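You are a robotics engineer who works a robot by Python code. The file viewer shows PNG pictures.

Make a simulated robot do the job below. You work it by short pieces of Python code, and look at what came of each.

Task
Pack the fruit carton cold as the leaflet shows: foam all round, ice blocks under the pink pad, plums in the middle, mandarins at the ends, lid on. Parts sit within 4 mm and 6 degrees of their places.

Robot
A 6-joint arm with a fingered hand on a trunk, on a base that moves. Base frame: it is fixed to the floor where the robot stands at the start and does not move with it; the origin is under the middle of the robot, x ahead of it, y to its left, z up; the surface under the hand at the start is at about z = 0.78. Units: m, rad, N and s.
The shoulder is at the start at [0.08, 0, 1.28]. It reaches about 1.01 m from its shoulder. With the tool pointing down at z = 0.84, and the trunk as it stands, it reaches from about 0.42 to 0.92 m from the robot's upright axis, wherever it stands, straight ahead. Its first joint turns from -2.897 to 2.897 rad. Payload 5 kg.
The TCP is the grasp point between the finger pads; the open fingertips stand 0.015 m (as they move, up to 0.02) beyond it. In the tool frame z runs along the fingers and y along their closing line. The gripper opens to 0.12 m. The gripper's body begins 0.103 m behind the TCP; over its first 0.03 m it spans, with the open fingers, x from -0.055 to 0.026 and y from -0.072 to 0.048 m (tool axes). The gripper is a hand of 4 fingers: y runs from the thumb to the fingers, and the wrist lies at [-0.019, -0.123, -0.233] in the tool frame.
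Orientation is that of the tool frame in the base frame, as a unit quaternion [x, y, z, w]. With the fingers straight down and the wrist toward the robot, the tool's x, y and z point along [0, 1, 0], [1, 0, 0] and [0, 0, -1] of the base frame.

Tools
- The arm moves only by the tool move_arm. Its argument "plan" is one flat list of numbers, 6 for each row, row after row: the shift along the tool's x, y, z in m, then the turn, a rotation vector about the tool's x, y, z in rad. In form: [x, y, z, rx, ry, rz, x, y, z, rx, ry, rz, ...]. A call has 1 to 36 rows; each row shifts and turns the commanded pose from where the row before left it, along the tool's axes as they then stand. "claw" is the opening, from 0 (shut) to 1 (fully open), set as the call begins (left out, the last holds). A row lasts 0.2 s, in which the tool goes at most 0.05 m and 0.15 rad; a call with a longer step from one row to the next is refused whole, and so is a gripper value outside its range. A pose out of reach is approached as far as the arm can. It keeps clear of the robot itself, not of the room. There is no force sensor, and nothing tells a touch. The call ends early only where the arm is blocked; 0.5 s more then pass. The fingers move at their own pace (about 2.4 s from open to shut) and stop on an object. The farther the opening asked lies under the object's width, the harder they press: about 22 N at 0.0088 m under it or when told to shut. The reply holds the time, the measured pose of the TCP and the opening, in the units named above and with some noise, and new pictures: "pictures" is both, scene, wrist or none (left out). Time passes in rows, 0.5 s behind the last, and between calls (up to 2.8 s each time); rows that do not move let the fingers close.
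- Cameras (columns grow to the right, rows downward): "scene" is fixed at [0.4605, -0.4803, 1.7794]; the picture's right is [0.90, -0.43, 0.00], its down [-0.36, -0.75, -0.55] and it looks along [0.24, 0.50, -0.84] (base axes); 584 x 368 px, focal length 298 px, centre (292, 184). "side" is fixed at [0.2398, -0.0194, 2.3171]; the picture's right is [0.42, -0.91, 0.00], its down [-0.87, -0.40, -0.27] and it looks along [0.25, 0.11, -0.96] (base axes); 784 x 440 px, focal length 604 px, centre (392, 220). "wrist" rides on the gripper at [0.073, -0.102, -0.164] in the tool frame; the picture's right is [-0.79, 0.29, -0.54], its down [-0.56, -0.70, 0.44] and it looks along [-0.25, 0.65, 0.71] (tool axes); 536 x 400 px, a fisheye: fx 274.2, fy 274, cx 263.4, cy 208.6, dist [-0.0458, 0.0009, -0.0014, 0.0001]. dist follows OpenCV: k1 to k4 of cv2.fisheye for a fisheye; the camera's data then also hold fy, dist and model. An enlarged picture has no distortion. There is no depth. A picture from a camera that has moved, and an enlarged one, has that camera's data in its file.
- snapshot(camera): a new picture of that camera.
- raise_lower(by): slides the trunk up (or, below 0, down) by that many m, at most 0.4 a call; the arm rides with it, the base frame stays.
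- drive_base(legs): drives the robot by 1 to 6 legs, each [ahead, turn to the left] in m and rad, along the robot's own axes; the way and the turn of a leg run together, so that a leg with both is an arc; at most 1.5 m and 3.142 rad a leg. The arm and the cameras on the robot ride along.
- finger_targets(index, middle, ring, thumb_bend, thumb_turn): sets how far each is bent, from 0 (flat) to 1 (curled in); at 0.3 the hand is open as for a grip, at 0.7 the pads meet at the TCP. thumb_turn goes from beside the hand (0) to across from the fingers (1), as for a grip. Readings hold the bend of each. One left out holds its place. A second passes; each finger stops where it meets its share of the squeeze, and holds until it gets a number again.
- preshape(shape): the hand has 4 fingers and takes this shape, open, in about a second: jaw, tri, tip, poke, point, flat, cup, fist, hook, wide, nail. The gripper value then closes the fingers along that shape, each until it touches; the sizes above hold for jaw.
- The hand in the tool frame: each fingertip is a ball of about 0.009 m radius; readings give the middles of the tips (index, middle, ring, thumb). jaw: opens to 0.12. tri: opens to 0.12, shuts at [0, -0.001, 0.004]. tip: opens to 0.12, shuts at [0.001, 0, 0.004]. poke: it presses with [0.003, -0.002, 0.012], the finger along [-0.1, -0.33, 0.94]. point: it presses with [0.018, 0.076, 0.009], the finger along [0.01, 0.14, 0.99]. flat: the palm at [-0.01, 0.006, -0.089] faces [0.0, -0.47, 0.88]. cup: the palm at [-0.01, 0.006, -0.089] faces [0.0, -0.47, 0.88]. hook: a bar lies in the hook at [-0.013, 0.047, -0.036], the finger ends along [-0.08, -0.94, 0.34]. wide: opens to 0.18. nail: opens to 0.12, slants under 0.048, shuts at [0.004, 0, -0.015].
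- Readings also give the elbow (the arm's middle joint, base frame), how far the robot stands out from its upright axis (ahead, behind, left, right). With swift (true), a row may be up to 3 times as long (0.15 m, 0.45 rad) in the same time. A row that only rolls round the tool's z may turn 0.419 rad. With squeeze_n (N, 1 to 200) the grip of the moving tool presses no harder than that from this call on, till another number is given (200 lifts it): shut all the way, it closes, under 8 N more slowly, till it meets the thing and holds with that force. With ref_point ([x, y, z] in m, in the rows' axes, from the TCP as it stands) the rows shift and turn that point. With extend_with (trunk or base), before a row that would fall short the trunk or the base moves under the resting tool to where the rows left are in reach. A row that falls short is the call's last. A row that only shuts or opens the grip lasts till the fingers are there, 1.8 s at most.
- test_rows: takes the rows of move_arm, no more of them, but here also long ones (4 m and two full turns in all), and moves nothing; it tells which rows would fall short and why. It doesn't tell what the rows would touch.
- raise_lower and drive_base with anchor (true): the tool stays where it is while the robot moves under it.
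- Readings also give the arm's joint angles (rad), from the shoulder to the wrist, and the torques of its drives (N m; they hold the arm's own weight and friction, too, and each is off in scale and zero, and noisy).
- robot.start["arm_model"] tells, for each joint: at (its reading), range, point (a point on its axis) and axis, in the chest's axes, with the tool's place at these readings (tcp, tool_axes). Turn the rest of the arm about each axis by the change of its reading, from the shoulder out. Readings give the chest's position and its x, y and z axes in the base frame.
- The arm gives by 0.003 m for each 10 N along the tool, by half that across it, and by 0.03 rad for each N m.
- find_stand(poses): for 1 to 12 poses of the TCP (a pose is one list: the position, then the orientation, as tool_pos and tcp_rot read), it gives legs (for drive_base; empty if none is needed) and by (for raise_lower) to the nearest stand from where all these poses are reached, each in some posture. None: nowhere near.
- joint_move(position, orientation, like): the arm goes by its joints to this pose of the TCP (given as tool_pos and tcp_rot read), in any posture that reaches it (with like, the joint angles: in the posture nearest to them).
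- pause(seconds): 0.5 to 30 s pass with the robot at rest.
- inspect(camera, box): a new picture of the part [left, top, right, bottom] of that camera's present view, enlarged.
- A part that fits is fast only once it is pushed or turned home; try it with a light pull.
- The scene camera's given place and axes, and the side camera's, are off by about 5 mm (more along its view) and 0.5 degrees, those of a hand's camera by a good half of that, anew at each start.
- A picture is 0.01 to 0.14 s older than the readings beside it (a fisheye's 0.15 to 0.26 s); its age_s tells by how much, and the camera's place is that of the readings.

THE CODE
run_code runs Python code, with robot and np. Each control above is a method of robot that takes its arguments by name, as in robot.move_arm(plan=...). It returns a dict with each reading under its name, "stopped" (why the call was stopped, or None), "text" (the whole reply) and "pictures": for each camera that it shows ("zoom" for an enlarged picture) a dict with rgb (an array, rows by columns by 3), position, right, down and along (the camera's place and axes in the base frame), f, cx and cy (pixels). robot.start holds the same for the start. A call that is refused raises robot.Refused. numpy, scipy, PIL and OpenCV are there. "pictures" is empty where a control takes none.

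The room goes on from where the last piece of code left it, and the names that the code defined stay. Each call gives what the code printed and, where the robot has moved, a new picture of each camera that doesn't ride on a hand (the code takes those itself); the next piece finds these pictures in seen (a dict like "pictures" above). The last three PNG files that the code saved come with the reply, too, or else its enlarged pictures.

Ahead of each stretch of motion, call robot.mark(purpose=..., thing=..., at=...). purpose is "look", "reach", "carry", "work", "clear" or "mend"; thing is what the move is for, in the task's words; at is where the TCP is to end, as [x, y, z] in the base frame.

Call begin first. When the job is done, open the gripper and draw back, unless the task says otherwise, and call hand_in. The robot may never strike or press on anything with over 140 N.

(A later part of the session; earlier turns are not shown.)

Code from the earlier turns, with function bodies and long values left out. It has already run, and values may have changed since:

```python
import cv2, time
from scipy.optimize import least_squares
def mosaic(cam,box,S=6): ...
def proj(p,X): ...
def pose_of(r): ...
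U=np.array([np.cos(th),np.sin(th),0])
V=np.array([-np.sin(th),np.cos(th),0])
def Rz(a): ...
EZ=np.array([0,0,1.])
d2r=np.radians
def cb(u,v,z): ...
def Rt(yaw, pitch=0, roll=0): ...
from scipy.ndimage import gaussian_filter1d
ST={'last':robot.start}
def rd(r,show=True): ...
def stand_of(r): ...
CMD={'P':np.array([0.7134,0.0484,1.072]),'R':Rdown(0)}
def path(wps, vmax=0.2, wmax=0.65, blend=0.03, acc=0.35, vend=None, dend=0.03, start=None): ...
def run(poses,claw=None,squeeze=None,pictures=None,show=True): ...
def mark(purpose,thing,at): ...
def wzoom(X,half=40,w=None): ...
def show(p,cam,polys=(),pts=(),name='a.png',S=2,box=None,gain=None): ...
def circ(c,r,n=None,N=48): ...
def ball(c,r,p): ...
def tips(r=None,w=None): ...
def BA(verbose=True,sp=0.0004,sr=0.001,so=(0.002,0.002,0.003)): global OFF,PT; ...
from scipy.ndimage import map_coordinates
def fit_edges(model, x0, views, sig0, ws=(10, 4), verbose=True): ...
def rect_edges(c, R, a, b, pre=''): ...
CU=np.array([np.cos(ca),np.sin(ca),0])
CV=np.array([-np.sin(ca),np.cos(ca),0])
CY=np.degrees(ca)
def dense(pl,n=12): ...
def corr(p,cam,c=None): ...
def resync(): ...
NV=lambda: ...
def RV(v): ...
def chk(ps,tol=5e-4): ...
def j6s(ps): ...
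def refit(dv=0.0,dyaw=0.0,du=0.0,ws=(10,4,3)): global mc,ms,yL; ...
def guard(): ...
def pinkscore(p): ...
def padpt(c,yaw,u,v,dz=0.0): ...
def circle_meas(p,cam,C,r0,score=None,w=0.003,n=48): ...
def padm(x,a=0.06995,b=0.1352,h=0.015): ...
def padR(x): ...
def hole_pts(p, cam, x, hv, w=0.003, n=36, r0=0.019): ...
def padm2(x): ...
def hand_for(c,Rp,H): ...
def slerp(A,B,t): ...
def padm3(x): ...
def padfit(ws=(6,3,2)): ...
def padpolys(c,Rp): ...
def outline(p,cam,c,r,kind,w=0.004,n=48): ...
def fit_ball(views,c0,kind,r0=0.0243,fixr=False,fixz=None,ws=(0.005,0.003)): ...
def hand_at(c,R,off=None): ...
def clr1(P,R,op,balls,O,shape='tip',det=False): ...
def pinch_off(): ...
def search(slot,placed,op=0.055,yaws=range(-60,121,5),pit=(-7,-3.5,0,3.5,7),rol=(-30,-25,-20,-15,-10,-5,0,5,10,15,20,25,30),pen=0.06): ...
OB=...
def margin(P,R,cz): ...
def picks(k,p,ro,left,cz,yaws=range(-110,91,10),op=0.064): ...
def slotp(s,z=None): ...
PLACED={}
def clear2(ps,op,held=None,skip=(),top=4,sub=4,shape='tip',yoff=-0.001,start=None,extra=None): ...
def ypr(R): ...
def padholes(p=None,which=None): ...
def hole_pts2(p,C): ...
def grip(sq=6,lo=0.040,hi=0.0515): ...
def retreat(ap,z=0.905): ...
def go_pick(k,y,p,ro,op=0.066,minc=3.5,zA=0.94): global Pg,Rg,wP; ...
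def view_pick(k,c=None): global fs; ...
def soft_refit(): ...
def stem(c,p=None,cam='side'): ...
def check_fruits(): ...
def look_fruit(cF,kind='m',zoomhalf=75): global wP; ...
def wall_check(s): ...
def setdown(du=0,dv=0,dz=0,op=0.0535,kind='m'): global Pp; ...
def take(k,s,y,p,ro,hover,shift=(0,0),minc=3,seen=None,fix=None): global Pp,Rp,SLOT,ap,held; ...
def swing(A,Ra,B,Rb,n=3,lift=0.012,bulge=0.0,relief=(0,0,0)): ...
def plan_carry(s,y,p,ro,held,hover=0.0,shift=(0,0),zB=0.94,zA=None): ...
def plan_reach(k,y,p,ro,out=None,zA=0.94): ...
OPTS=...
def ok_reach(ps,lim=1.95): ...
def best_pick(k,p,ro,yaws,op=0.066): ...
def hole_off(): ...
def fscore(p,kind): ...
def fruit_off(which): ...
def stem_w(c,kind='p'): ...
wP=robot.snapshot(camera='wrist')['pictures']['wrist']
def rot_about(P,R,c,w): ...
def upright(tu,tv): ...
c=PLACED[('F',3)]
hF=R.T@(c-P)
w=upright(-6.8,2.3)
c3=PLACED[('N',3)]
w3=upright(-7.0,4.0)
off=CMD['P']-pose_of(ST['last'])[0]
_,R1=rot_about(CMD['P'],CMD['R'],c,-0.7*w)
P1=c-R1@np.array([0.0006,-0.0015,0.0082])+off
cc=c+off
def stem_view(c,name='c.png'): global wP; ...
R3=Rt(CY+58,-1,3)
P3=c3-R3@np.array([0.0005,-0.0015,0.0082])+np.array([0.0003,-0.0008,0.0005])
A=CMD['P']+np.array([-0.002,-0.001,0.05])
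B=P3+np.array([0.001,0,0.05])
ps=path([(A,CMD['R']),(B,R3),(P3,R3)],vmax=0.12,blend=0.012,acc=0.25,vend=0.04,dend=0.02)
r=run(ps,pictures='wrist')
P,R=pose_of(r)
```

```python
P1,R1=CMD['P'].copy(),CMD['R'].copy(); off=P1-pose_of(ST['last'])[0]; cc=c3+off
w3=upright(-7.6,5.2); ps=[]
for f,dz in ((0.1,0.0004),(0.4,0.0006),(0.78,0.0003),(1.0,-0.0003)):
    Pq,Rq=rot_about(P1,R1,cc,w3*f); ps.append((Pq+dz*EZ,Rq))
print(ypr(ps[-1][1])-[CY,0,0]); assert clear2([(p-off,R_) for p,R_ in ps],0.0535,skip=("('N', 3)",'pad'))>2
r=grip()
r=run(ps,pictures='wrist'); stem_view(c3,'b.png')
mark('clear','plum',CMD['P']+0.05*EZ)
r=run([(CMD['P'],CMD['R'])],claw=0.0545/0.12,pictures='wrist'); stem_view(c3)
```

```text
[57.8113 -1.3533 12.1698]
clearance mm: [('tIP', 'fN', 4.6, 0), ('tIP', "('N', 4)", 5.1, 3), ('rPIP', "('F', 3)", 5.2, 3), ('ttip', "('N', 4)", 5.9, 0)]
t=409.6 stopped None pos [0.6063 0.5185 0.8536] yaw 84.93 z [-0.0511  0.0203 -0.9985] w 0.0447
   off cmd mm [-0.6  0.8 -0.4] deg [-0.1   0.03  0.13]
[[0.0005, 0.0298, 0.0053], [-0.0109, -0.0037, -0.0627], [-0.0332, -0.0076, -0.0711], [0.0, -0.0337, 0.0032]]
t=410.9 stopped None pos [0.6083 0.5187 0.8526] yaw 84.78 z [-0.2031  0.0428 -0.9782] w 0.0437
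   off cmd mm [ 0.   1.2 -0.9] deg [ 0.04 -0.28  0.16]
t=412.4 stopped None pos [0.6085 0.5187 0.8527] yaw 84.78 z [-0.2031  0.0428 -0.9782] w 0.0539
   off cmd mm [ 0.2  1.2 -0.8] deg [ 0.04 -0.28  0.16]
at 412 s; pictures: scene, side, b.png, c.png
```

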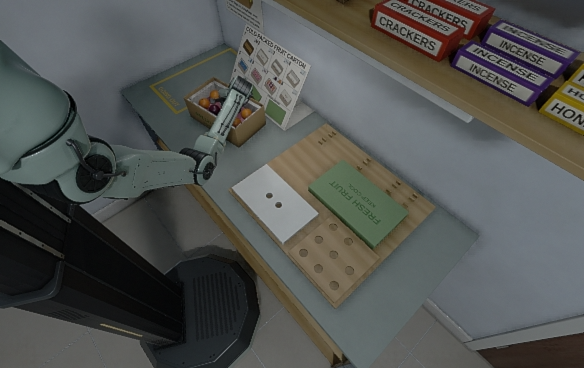

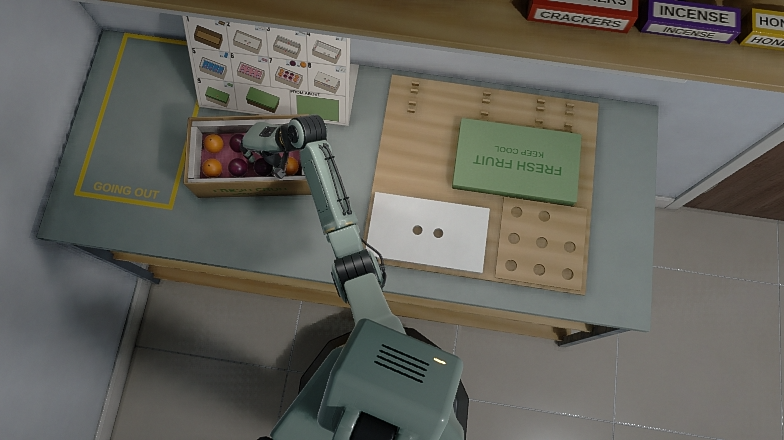

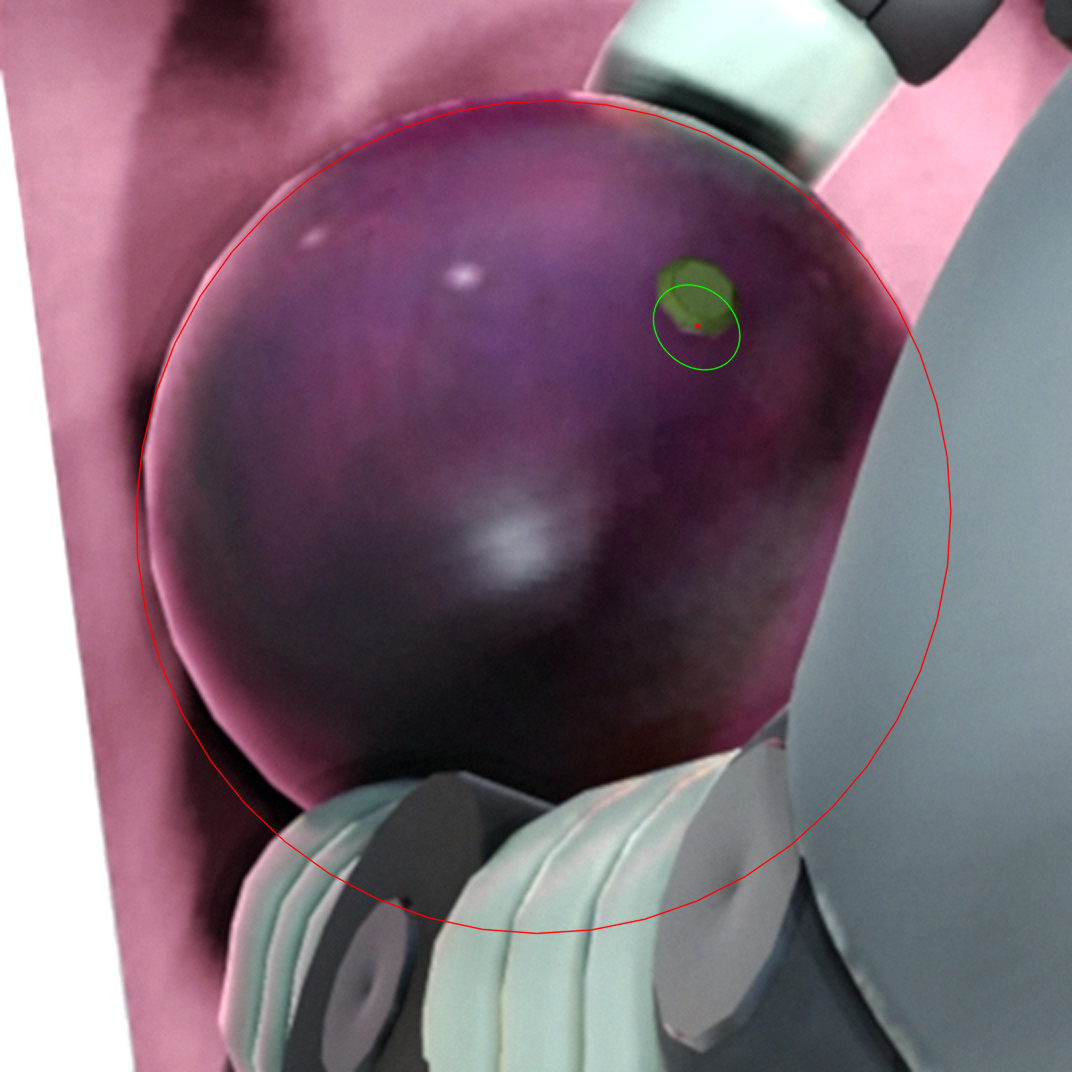

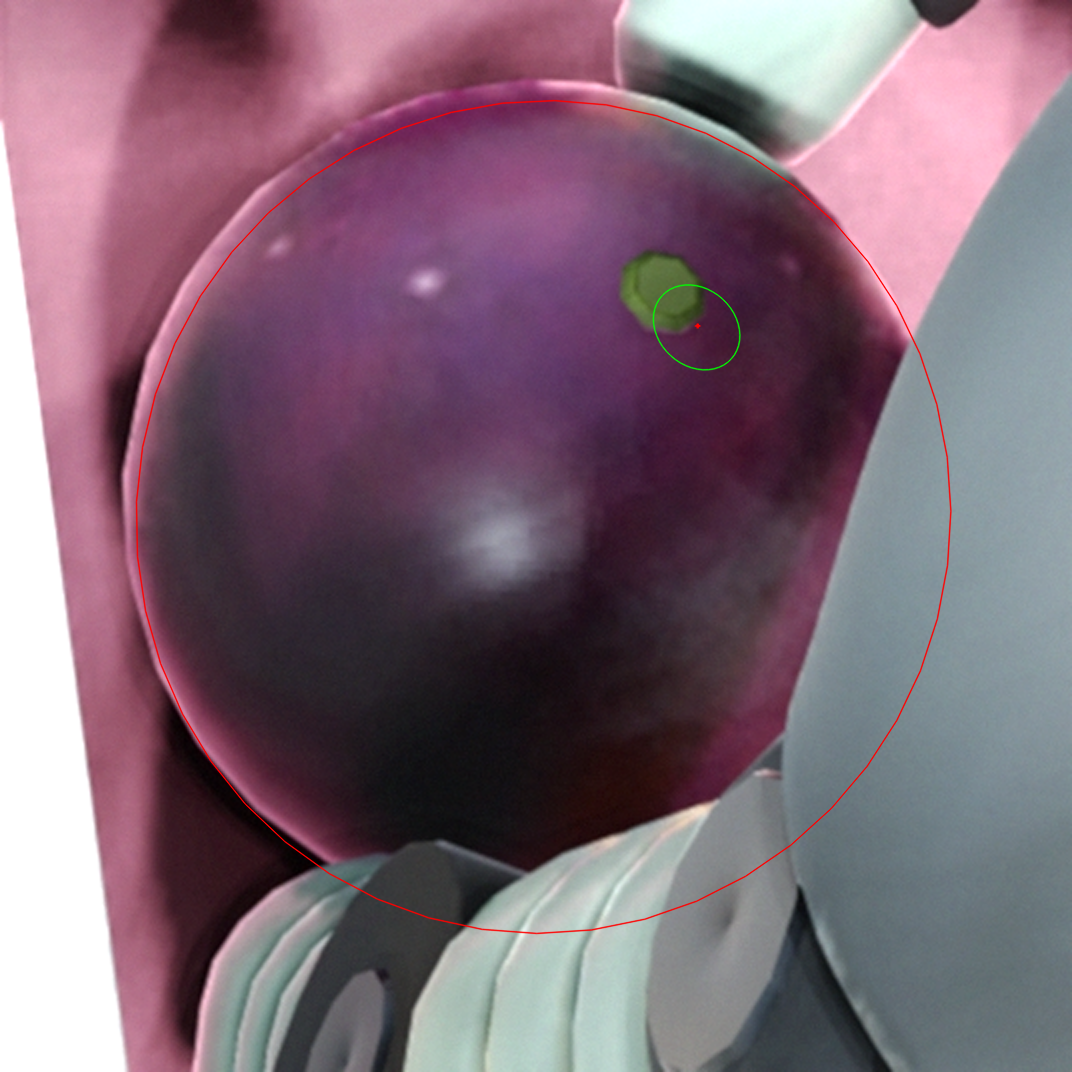

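```python
qs=mosaic('side',[355,180,500,285]); qc=mosaic('scene',[222,155,325,250])
def plm(x,a=0.086,b=0.1512,h=0.015):
    R=padR(x); c=np.array(x[:3]); E=rect_edges(c,R,a,b,'t'); E.update(rect_edges(c-h*R[:,2],R,a,b,'b')); return E
c0=(PT['pl2NL']+PT['pl2FR'])/2; y0=np.arctan2(*(PT['pl2FL']-PT['pl2NL'])[[1,0]])
xq,sd=fit_edges(lambda x:plm([x[0],x[1],x[2],0,0,x[3]],x[4],x[5]),[c0[0],c0[1],0.8035,y0,0.086,0.1512],[(qs,'side',{'tF':0,'tL':0,'tR':0},0.7),(qc,'scene',{'tF':0,'tL':0,'tN':0,'tR':0},0.7)],[.003,.003,.003,.03,.002,.002],ws=(6,3,2))
print(xq,np.degrees(xq[3]),sd)
cQ=xq[:3].copy(); yQ=np.degrees(xq[3]); LQ=RV([0,0,xq[3]])@np.array([0,1.,0])
for sgn in (1,-1):
    f,e=circle_meas(qs,'side',cQ+sgn*0.0271*LQ,0.013); print(f,e,np.round(1000*(f[:2]-cQ[:2])@RV([0,0,xq[3]])[:2,:2],1))
E=plm([*cQ,0,0,xq[3]],xq[4],xq[5]); hl=[circ(cQ+s*0.0271*LQ,0.013) for s in (1,-1)]
show(qs,'side',[np.array([E[k][0] for k in ('tF','tR','tN','tL','tF')])]+hl,name='a.png',S=1.4,box=(0,0,870,630))
show(qc,'scene',[np.array([E[k][0] for k in ('tF','tR','tN','tL','tF')])]+hl,name='b.png',S=1.6,box=(0,0,618,570))
st=stand_of(ST['last'])
for y in (yQ+90,yQ-90):
    for ro in (12,6,0,-6,-12,-18):
        R=Rt(y,0,ro); R2=Rt(y-yQ+CY,0,ro)
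        print(round(y),ro,[(cz,(margin(cQ+0.004*EZ,R,cz) or [None])[0],(margin(cQ+0.06*EZ,R,cz) or [None])[0],margin(cb(0,0,0.93),R2,cz)) for cz in (1.366,1.41,1.45)])
```

```text
si:tF(n40 -0.0/0.1) si:tL(n35 -0.1/0.1) si:tR(n40 -0.1/0.1) sc:tF(n40 0.0/0.1) sc:tL(n40 0.2/0.0) sc:tN(n40 0.0/0.1) sc:tR(n40 0.2/0.0)
[0.6402 0.0633 0.8032 0.2875 0.0863 0.1513] 16.470346227816467 [0.0001 0.0001 0.0003 0.0009 0.0001 0.0001]
[0.6328 0.0895 0.013 ] 0.07000541536125837 [ 0.4 27.3]
[0.6481 0.0376 0.013 ] 0.06556317990389537 [  0.3 -26.9]
106 12 [(1.366, None, None, (-1.51, 0.49, -1.19)), (1.41, -2.0, None, None), (1.45, -1.9, None, None)]
106 6 [(1.366, None, None, (-1.55, 0.78, -1.15)), (1.41, -1.96, None, (-1.44, 0.63, -1.23)), (1.45, -1.87, -2.0, (-1.28, 0.35, -1.36))]
106 0 [(1.366, None, None, (-1.55, 0.97, -1.14)), (1.41, -1.91, None, (-1.45, 0.86, -1.21)), (1.45, -1.82, -1.95, (-1.34, 0.72, -1.28))]
106 -6 [(1.366, -1.95, None, (-1.52, 1.11, -1.15)), (1.41, -1.86, -1.98, (-1.43, 1.02, -1.21)), (1.45, -1.76, -1.89, (-1.33, 0.91, -1.28))]
106 -12 [(1.366, -1.89, None, (-1.49, 1.24, -1.18)), (1.41, -1.79, -1.92, (-1.39, 1.15, -1.23)), (1.45, -1.7, -1.83, (-1.3, 1.05, -1.29))]
106 -18 [(1.366, -1.82, -1.94, (-1.44, 1.34, -1.2)), (1.41, -1.72, -1.85, (-1.34, 1.26, -1.26)), (1.45, -1.64, -1.76, (-1.25, 1.16, -1.31))]
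-74 12 [(1.366, -1.84, -1.97, None), (1.41, -1.74, -1.87, None), (1.45, -1.65, -1.78, None)]
-74 6 [(1.366, -1.92, None, None), (1.41, -1.82, -1.95, None), (1.45, -1.73, -1.86, None)]
-74 0 [(1.366, -2.0, None, None), (1.41, -1.9, None, None), (1.45, -1.8, -1.93, None)]
-74 -6 [(1.366, None, None, None), (1.41, -1.96, None, None), (1.45, -1.87, -2.0, None)]
-74 -12 [(1.366, None, None, None), (1.41, None, None, None), (1.45, -1.93, None, None)]
-74 -18 [(1.366, None, None, None), (1.41, None, None, None), (1.45, -1.98, None, None)]
at 412 s; pictures: a.png, b.png
```

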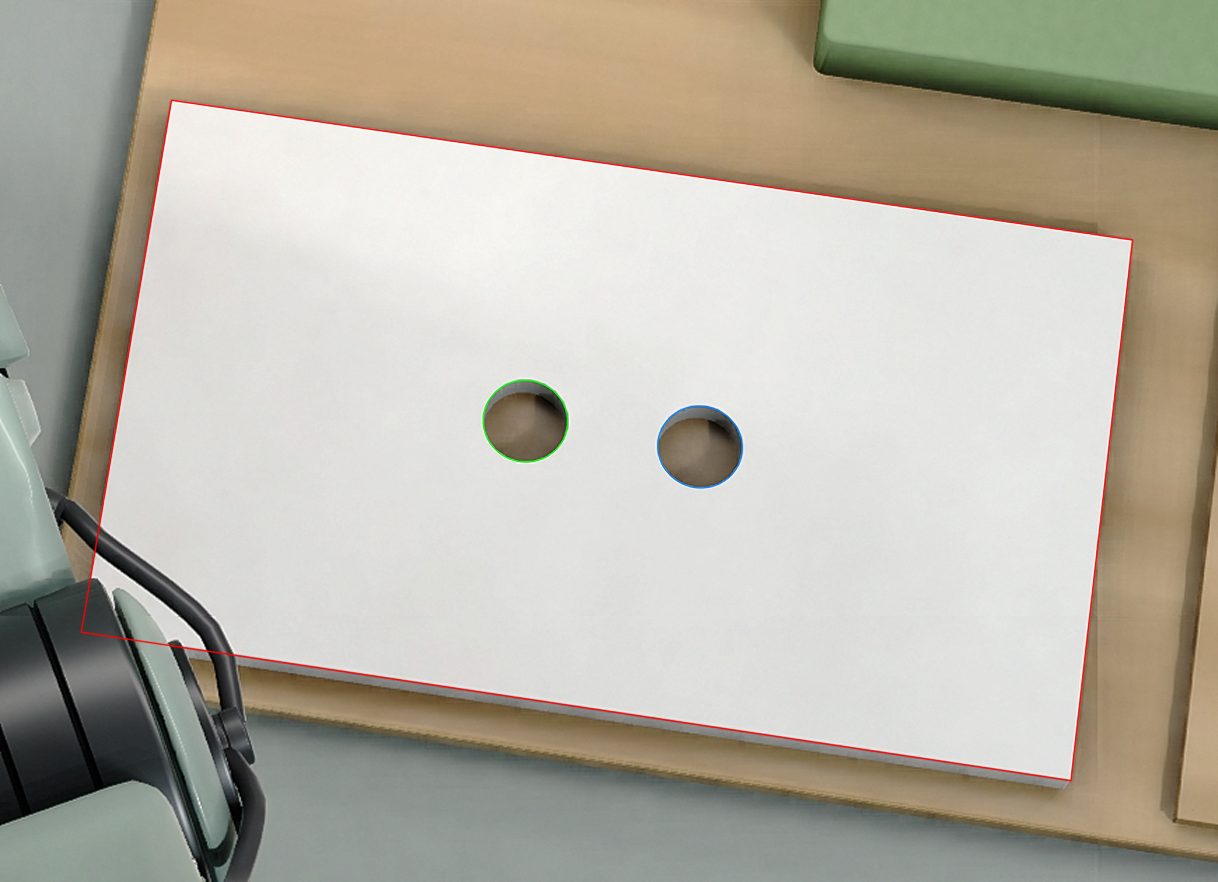

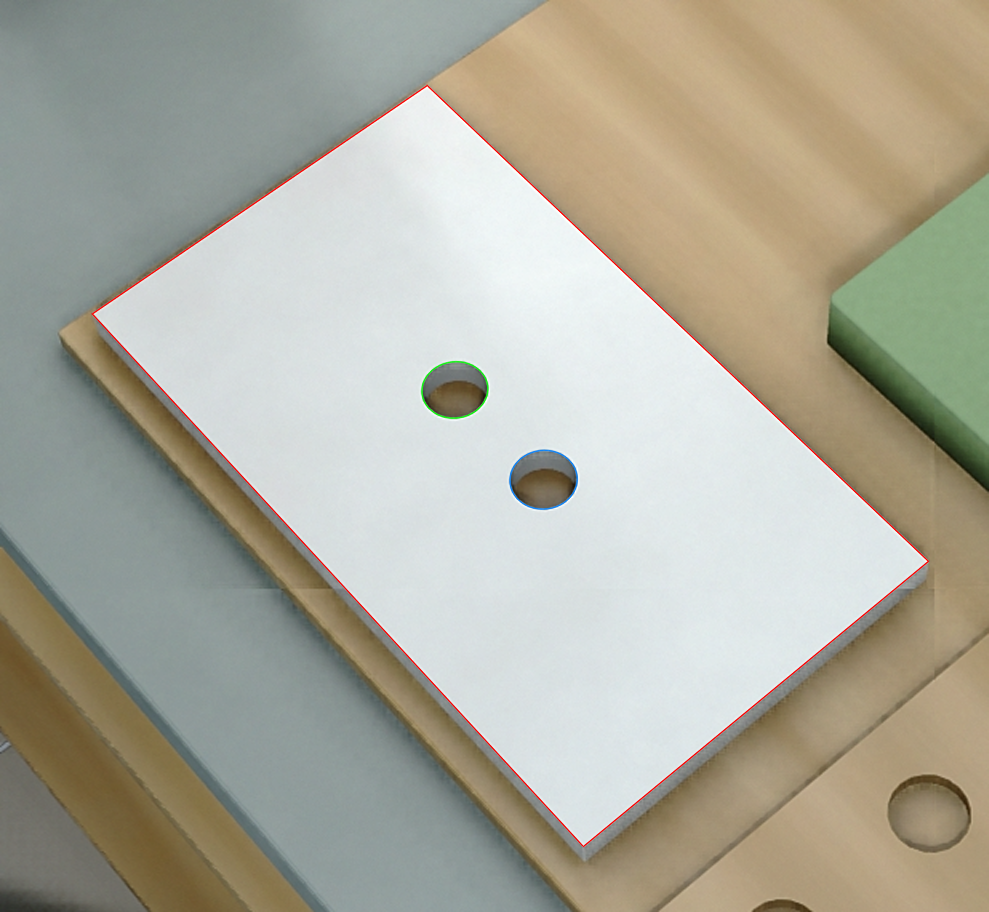

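```python
print(clear2([(CMD['P']+0.03*EZ,CMD['R']),(CMD['P']+0.06*EZ,CMD['R'])],0.054,skip=('pad',)))
mark('clear','plum',CMD['P']+0.06*EZ)
r=rd(robot.raise_lower(by=0.06)); print(r['chest position'])
CMD['P'],CMD['R']=pose_of(r); resync(); st=stand_of(ST['last'])
cQ=np.array([0.64045,0.06355,0.8032]); RQ=Rt(yQ+90,0,-7)
PQ=cQ-0.001*EZ-RQ@np.array([0.0003,-0.001,0.0042])
OB['plate']=(cQ-0.0075*EZ,Rz(d2r(yQ)),np.array([0.086,0.1512,0.0075]))
A=CMD['P']+np.array([0.004,-0.01,0.025]); B=PQ+0.075*EZ; Hq=PQ+0.021*EZ
for bulge,rl in OPTS+[(b,(0,0,-8)) for b in (0,0.03,0.06)]:
    ps=path([(A,CMD['R'])]+swing(A,CMD['R'],B,RQ,bulge=bulge,lift=0.02,relief=rl)+[(B,RQ),(Hq,RQ)],vmax=0.22,wmax=0.7,blend=0.025,acc=0.33,vend=0.05,dend=0.02)
    if ok_reach(ps,1.97): break
print(bulge,rl); chk(ps); clear2(ps,[0.054]*2+[0.032]*(len(ps)-2),top=5)
```

```text
clearance mm: [('itip', "('N', 3)", 3.6, 0), ('ttip', "('N', 3)", 4.2, 0), ('ttip', "('N', 4)", 6.3, 0), ('inail', "('N', 2)", 8.6, 0)]
3.574675899142303
t=413.6 stopped None pos [0.6086 0.518  0.9131] yaw 84.78 z [-0.2031  0.0428 -0.9782] w 0.0542
[0.1677, -0.0163, 1.4224]
24 true - mine mm [ 0.1 -0.1  0.1] deg [-0.08  0.21 -0.15]
0 (0, 0, 0)
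rows 17 err 0.0000 j6 1.96 elbow bend 1.25 elbow z 1.02
clearance mm: [('inail', 'plate', 3.7, 16), ('tnail', 'plate', 5.8, 16), ('itip', 'plate', 10.1, 16), ('ttip', 'plate', 11.7, 16), ('inail', 'cR', 24.3, 5)]
at 414 s; pictures: scene, side
```

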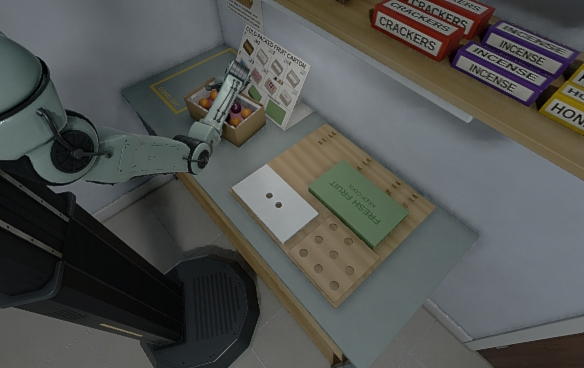

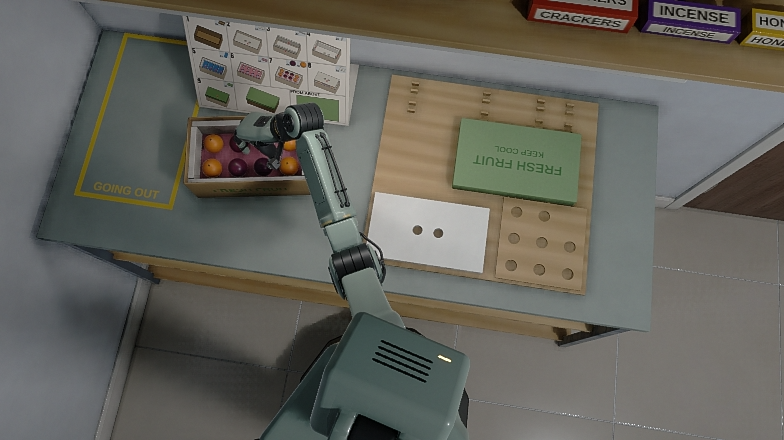

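```python
RQc=Rt(CY+90,0,-7); Pc_=cb(0,0,0.9115)-RQc@np.array([0.0003,-0.001,0.0042])
def plate_carry(P0,R0_,Pend,Rend):
    return path([(P0+0.035*EZ,R0_),(P0+0.085*EZ+0.05*U+0.05*V,slerp(R0_,Rend,0.15)),(P0*0.5+Pend*0.5+0.02*U+(0.935-(P0[2]+Pend[2])/2)*EZ-0.06*V,slerp(R0_,Rend,0.6)),(np.array([*Pend[:2],0.935]),Rend),(Pend,Rend)],vmax=0.16,blend=0.025,acc=0.22,vend=0.04,dend=0.015,start=(P0,R0_))
pc=plate_carry(PQ,RQ,Pc_,RQc); print(ok_reach(pc,1.98),np.round(j6s(pc),2))
assert ok_reach(pc,1.98)
mark('reach','foam plate',PQ)
r=run(ps,claw=0.0315/0.12,pictures='wrist'); print(r['fingertips'])
def view_holes():
    global wP,qs,qc
    wP=robot.snapshot(camera='wrist')['pictures']['wrist']; T=tips()[[0,3]]; wz=wzoom(cQ+0.005*EZ,55,wP); q=corr(wz,'wrist')
    hl=[circ(cQ+s*0.0271*LQ,0.013) for s in (1,-1)]
    show(wz,'wrist',hl+[ball(t,0.009,q) for t in T],name='c.png',S=1.8)
    qs=mosaic('side',[395,200,470,262]); qc=mosaic('scene',[245,170,305,225])
    show(qs,'side',hl+[ball(t,0.009,corr(qs,'side')) for t in T],name='a.png',S=2.4,box=(0,0,450,372))
    show(qc,'scene',hl+[ball(t,0.009,corr(qc,'scene')) for t in T],name='b.png',S=2.8,box=(0,0,360,330))
    print('tips in plate frame mm',np.round(1000*(T-cQ)@Rz(d2r(yQ)),1))
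view_holes()
refit(); check_fruits()
```

```text
True [-1.83 -1.86 -1.89 -1.9  -1.91 -1.91 -1.9  -1.88 -1.87 -1.86 -1.82 -1.78 -1.74 -1.7  -1.66 -1.62 -1.57 -1.52 -1.47 -1.43 -1.4  -1.38 -1.36]
t=417.4 stopped None pos [0.6398 0.0646 0.829 ] yaw 106.70 z [ 0.1119  0.0346 -0.9931] w 0.0319
   off cmd mm [-0.2  0.2  1.6] deg [-0.02  0.28  0.23]
[[0.0007, 0.0256, 0.0046], [-0.0118, -0.0037, -0.0569], [-0.0324, -0.0074, -0.065], [0.0, -0.0258, 0.0042]]
tips in plate frame mm [[ -0.6  26.8  21.2]
 [  0.3 -24.6  21.6]]
si:oF(n37 0.1/0.6) si:oL(n40 1.2/0.3) si:bN(n40 0.4/0.3) si:vNL(n40 0.7/0.6) si:vFR(n39 -0.1/0.2) si:bR(n40 0.8/0.2) si:iN(n40 -0.6/0.3) sc:oL(n39 -0.2/0.1) sc:bN(n40 0.3/0.1) sc:vNL(n40 -0.4/0.0)
carton moved mm [0.02 0.01] deg -0.00
('N', 1) [0.4 0.5] res 0.27 n 87 stem [-3.7  2.5]
('F', 1) [0.5 0.4] res 0.25 n 96 stem [3.2 1.6]
('N', 4) [0.4 0.8] res 0.16 n 74 stem [-3.4 -0.3]
('F', 4) [0.5 0.7] res 0.31 n 81 stem [ 4.2 -1.7]
('N', 2) [0.3 0.6] res 0.25 n 76 stem [-0.   2.8]
('N', 3) [0.3 0.7] res 0.19 n 78 stem [-2.3  2.1]
('F', 2) [0.6 0.4] res 0.31 n 93 stem [-3.8  2.8]
('F', 3) [0.5 0.6] res 0.28 n 91 stem [-1.8  3.4]
at 417 s; pictures: scene, side, c.png, a.png, b.png
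```

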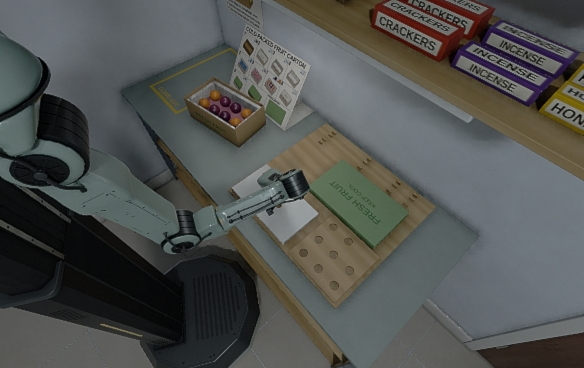

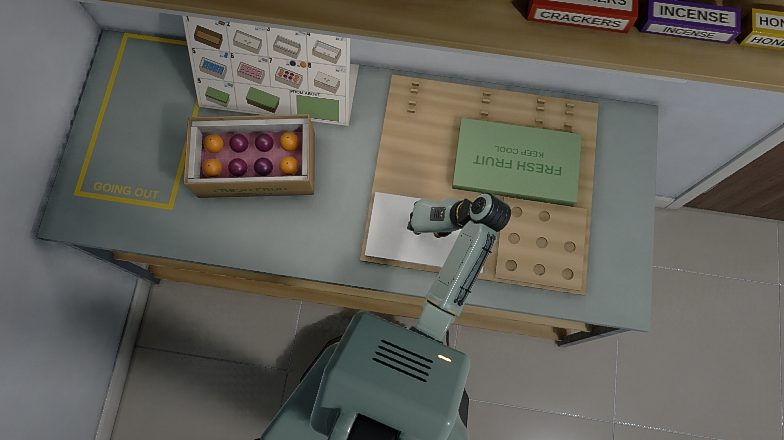

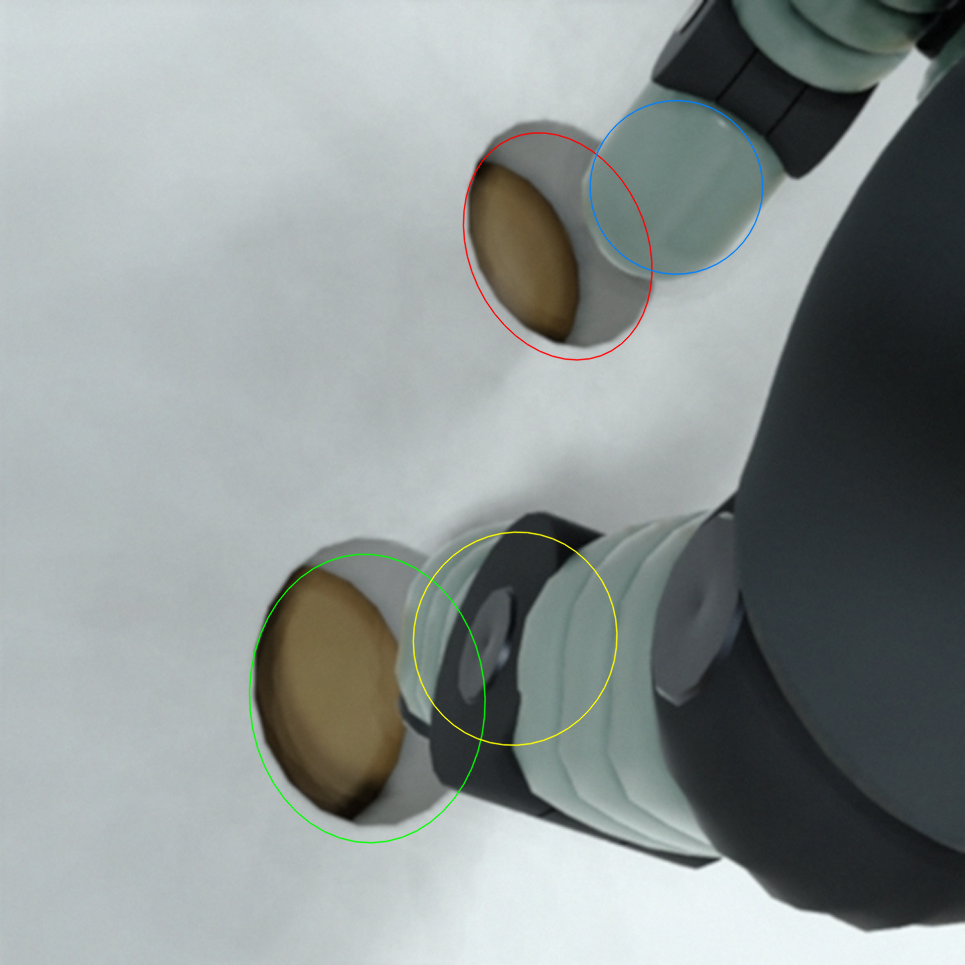

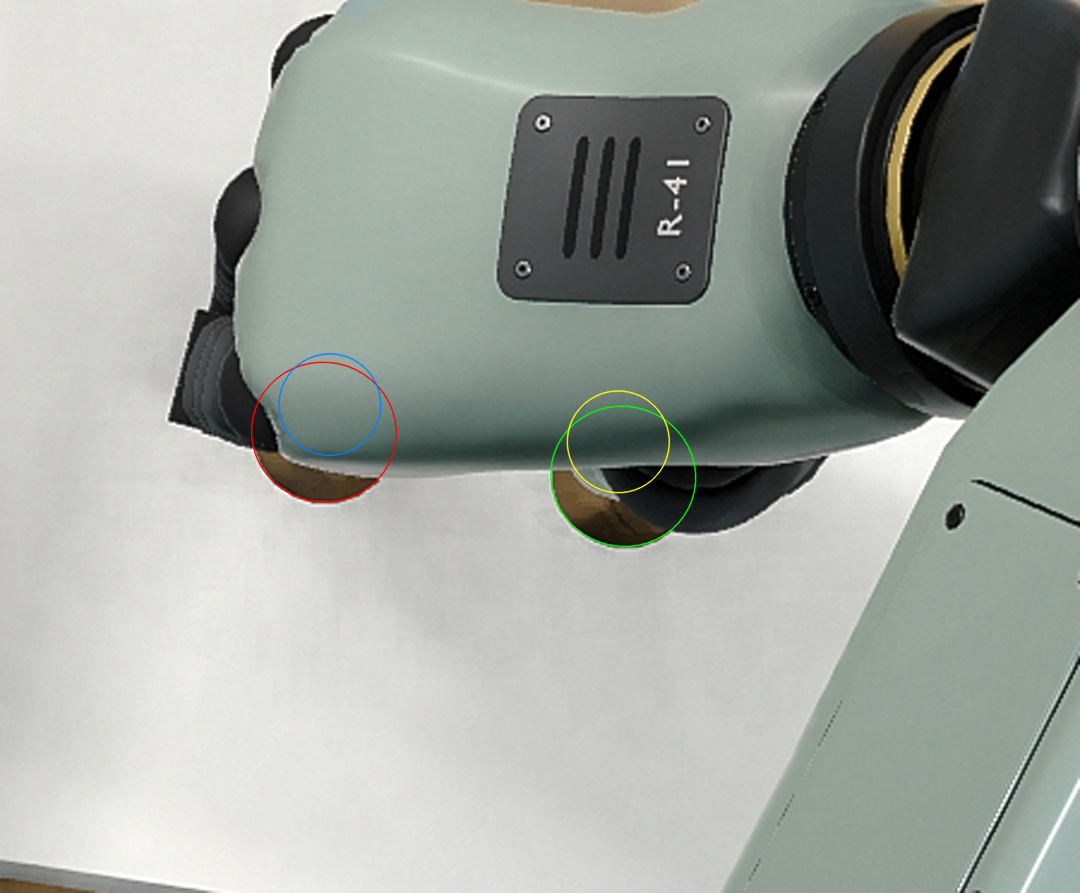

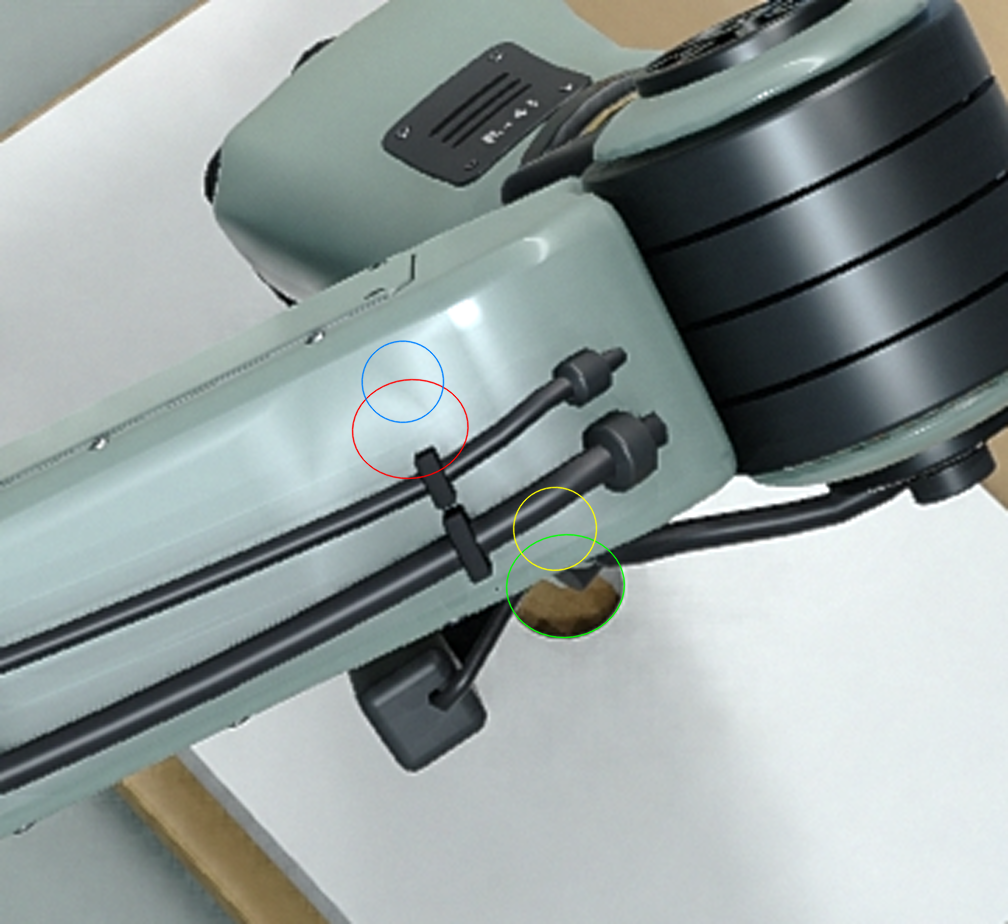

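```python
def holes_w(C0,Lax,Rz_):
    out=[]
    for sg in (1,-1):
        C=C0+sg*0.0271*Lax; wz=wzoom(C,32,wP); pc=corr(wz,'wrist'); g=cv2.GaussianBlur(wz['rgb'].astype(np.float32).mean(2),(0,0),1); o=[]
        Ux=Rz_[:,0]
        for an in np.linspace(0,2*np.pi,60,endpoint=False):
            dd=Ux*np.cos(an)+Lax*np.sin(an); ss=np.linspace(0.0095,0.0165,49); px=proj(pc,C+np.outer(ss,dd))
            if px.min()<2 or px[:,0].max()>g.shape[1]-2 or px[:,1].max()>g.shape[0]-2: continue
            pr=map_coordinates(g,[px[:,1]-0.5,px[:,0]-0.5],order=1); gr=gaussian_filter1d(np.minimum(np.maximum(pr,0.72*pr[-3:].mean()),255),2,order=1)
            if pr[-3:].mean()>0.92*np.percentile(g,75) and gr.max()>0.6: o.append(1000*ss[gr.argmax()]*np.array([np.cos(an),np.sin(an)]))
        o=np.array(o); f=least_squares(lambda x:np.linalg.norm(o-x,axis=1)-13,[0,0],loss='cauchy',f_scale=0.2); out.append(f.x)
        print('  hole seen off (across, along) mm',np.round(f.x,1),'res %.2f'%np.median(np.abs(f.fun)),len(o))
    return np.mean(out,0)
dh=holes_w(cQ,LQ,Rz(d2r(yQ)))
```

```text
hole seen off (across, along) mm [-0.4  1.4] res 0.21 38
  hole seen off (across, along) mm [-0.6  1.4] res 0.15 43
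at 417 s; pictures: 1387_zoom.png, 1388_zoom.png
```

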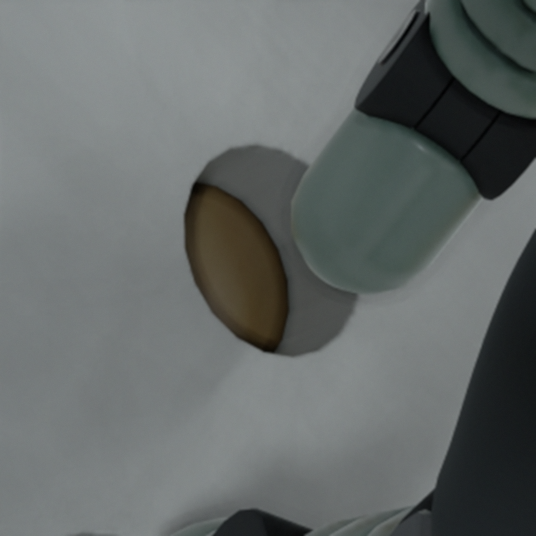

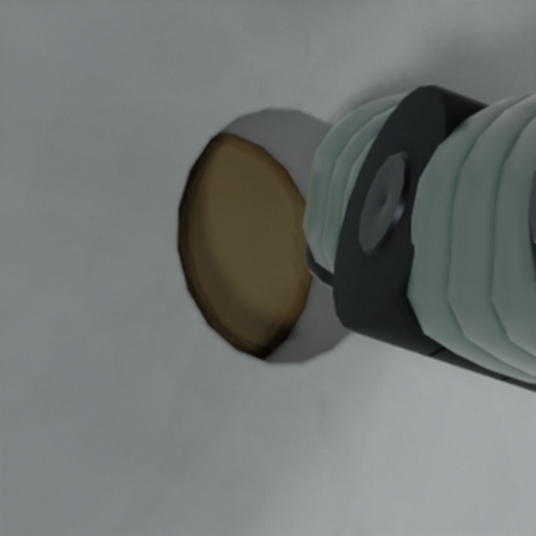

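```python
UQ=Rz(d2r(yQ))[:,0]
Pn=CMD['P']+(-0.3*UQ+1.0*LQ)/1000
ps=[(Pn-0.002*EZ,RQ),(Pn-0.007*EZ,RQ),(Pn-0.013*EZ,RQ),(Pn-0.018*EZ,RQ),(Pn-0.021*EZ,RQ),(Pn-0.022*EZ,RQ)]
r=run(ps,pictures='wrist'); print(r['fingertips']); view_holes()
```

```text
t=418.7 stopped None pos [0.6378 0.065  0.8072] yaw 106.58 z [ 0.1142  0.0328 -0.9929] w 0.0324
   off cmd mm [-1.6 -0.3  1.8] deg [-0.11  0.15  0.11]
[[0.0007, 0.0256, 0.0046], [-0.0118, -0.0037, -0.0569], [-0.0324, -0.0074, -0.065], [0.0, -0.0258, 0.0042]]
tips in plate frame mm [[ -2.3  27.7  -0.7]
 [ -1.6 -23.7  -0.1]]
at 419 s; pictures: scene, side, c.png, a.png, b.png
```

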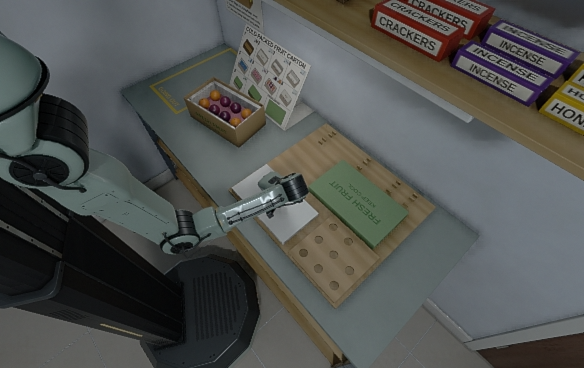

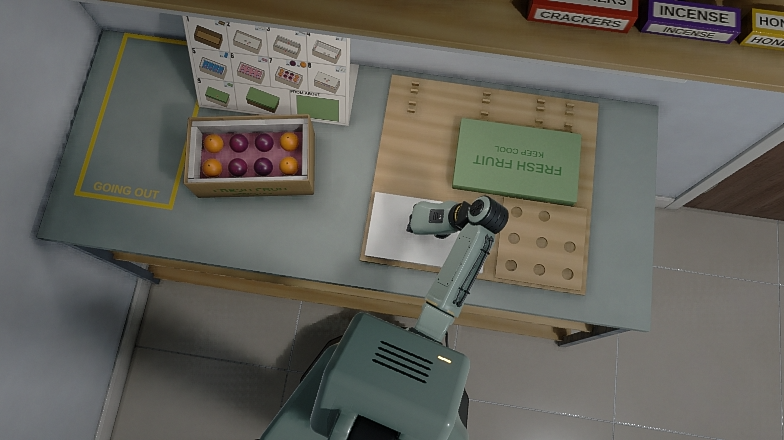

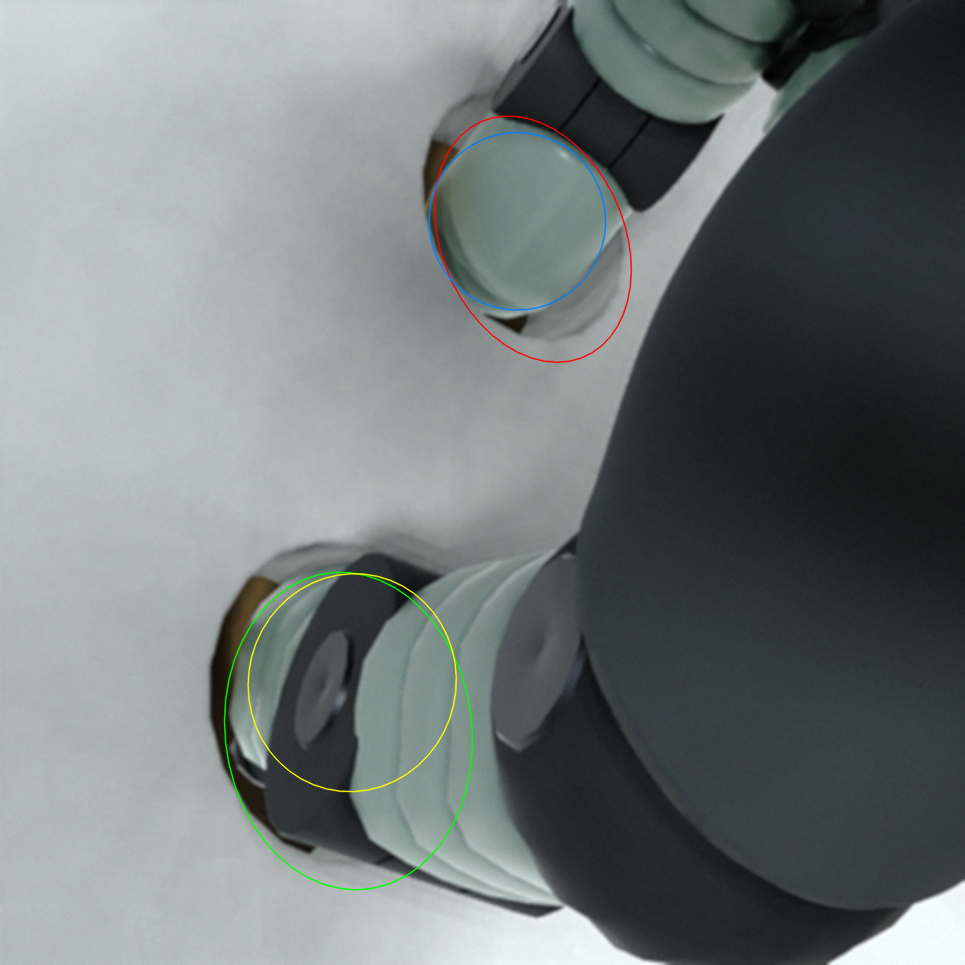

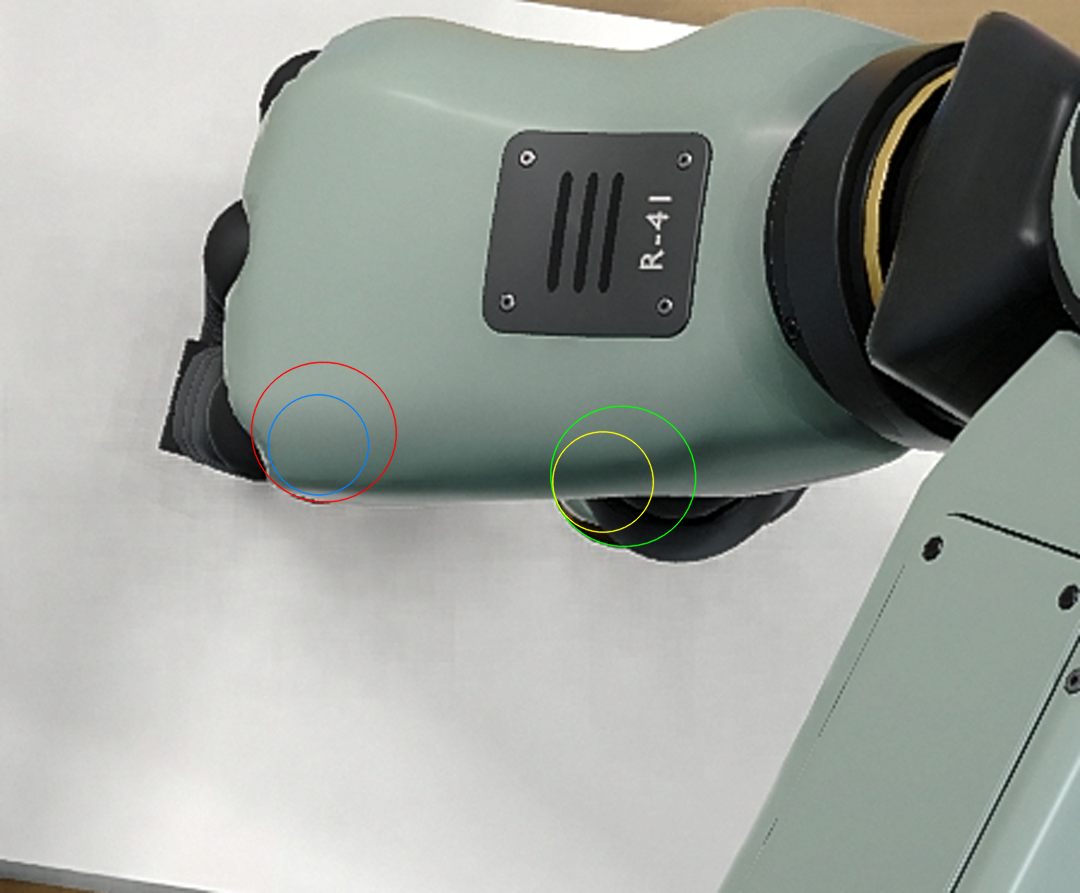

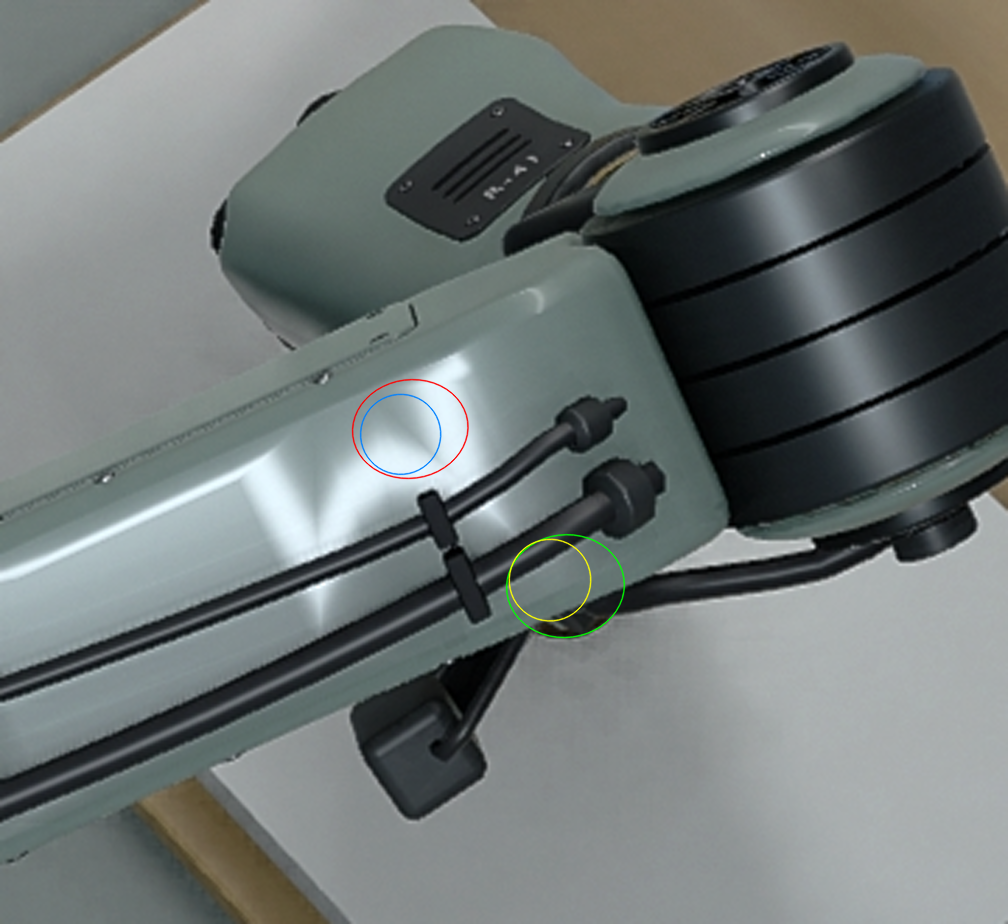

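```python
Pq=CMD['P']-0.0014*EZ
r=run([(Pq,RQ)]); print(np.round(1000*(tips()[[0,3]]-cQ)@Rz(d2r(yQ)),1))
r=run([(Pq,RQ)],claw=0.0,squeeze=8); print(r['fingertips'],np.round(1000*(tips()[[0,3]]-cQ)@Rz(d2r(yQ)),1))
mark('carry','foam plate',cb(0,0,0.893))
r=run([(Pq,RQ),(Pq+0.003*EZ,RQ),(Pq+0.009*EZ,RQ),(Pq+0.017*EZ,RQ),(Pq+0.024*EZ,RQ)],pictures='wrist'); print(r['fingertips'])
wP=robot.snapshot(camera='wrist')['pictures']['wrist']
qs=mosaic('side',[355,180,500,285]); qc=mosaic('scene',[222,155,325,250])
dz=pose_of(r)[0][2]-0.8062
x0=np.array([cQ[0],cQ[1],cQ[2]+dz,0,0,d2r(yQ)]); E=plm(x0,0.0863,0.1513); ol=np.array([E[k][0] for k in ('tF','tR','tN','tL','tF')])
show(qs,'side',[ol],name='a.png',S=1.4,box=(0,0,870,630)); show(qc,'scene',[ol],name='b.png',S=1.6,box=(0,0,618,570)); show(wP,'wrist',[dense(ol)],name='c.png',S=2)
```

```text
t=419.2 stopped None pos [0.6373 0.0652 0.8075] yaw 106.71 z [ 0.1116  0.0366 -0.9931] w 0.0286
   off cmd mm [-2.1 -0.1  3.5] deg [0.09 0.29 0.24]
[[ -2.7  26.6  -0.9]
 [ -2.  -23.3   0.1]]
t=419.9 stopped None pos [0.6382 0.0667 0.8099] yaw 106.63 z [ 0.1102  0.0463 -0.9928] w 0.0189
   off cmd mm [-1.2  1.4  5.9] deg [0.66 0.38 0.16]
[[0.0005, 0.0214, 0.006], [-0.0118, -0.0037, -0.0569], [-0.0324, -0.0074, -0.065], [0.0007, -0.0226, 0.004]] [[ -1.1  25.1   1. ]
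 [ -1.4 -18.9   2.4]]
t=421.4 stopped None pos [0.6393 0.0646 0.8274] yaw 106.57 z [ 0.1165  0.0311 -0.9927] w 0.0191
   off cmd mm [-0.1 -0.7 -0.6] deg [-0.21  0.02  0.1 ]
[[0.0011, 0.0206, 0.0059], [-0.0107, -0.0032, -0.0659], [-0.033, -0.0058, -0.075], [0.0007, -0.0226, 0.004]]
at 421 s; pictures: scene, side, a.png, b.png, c.png
```

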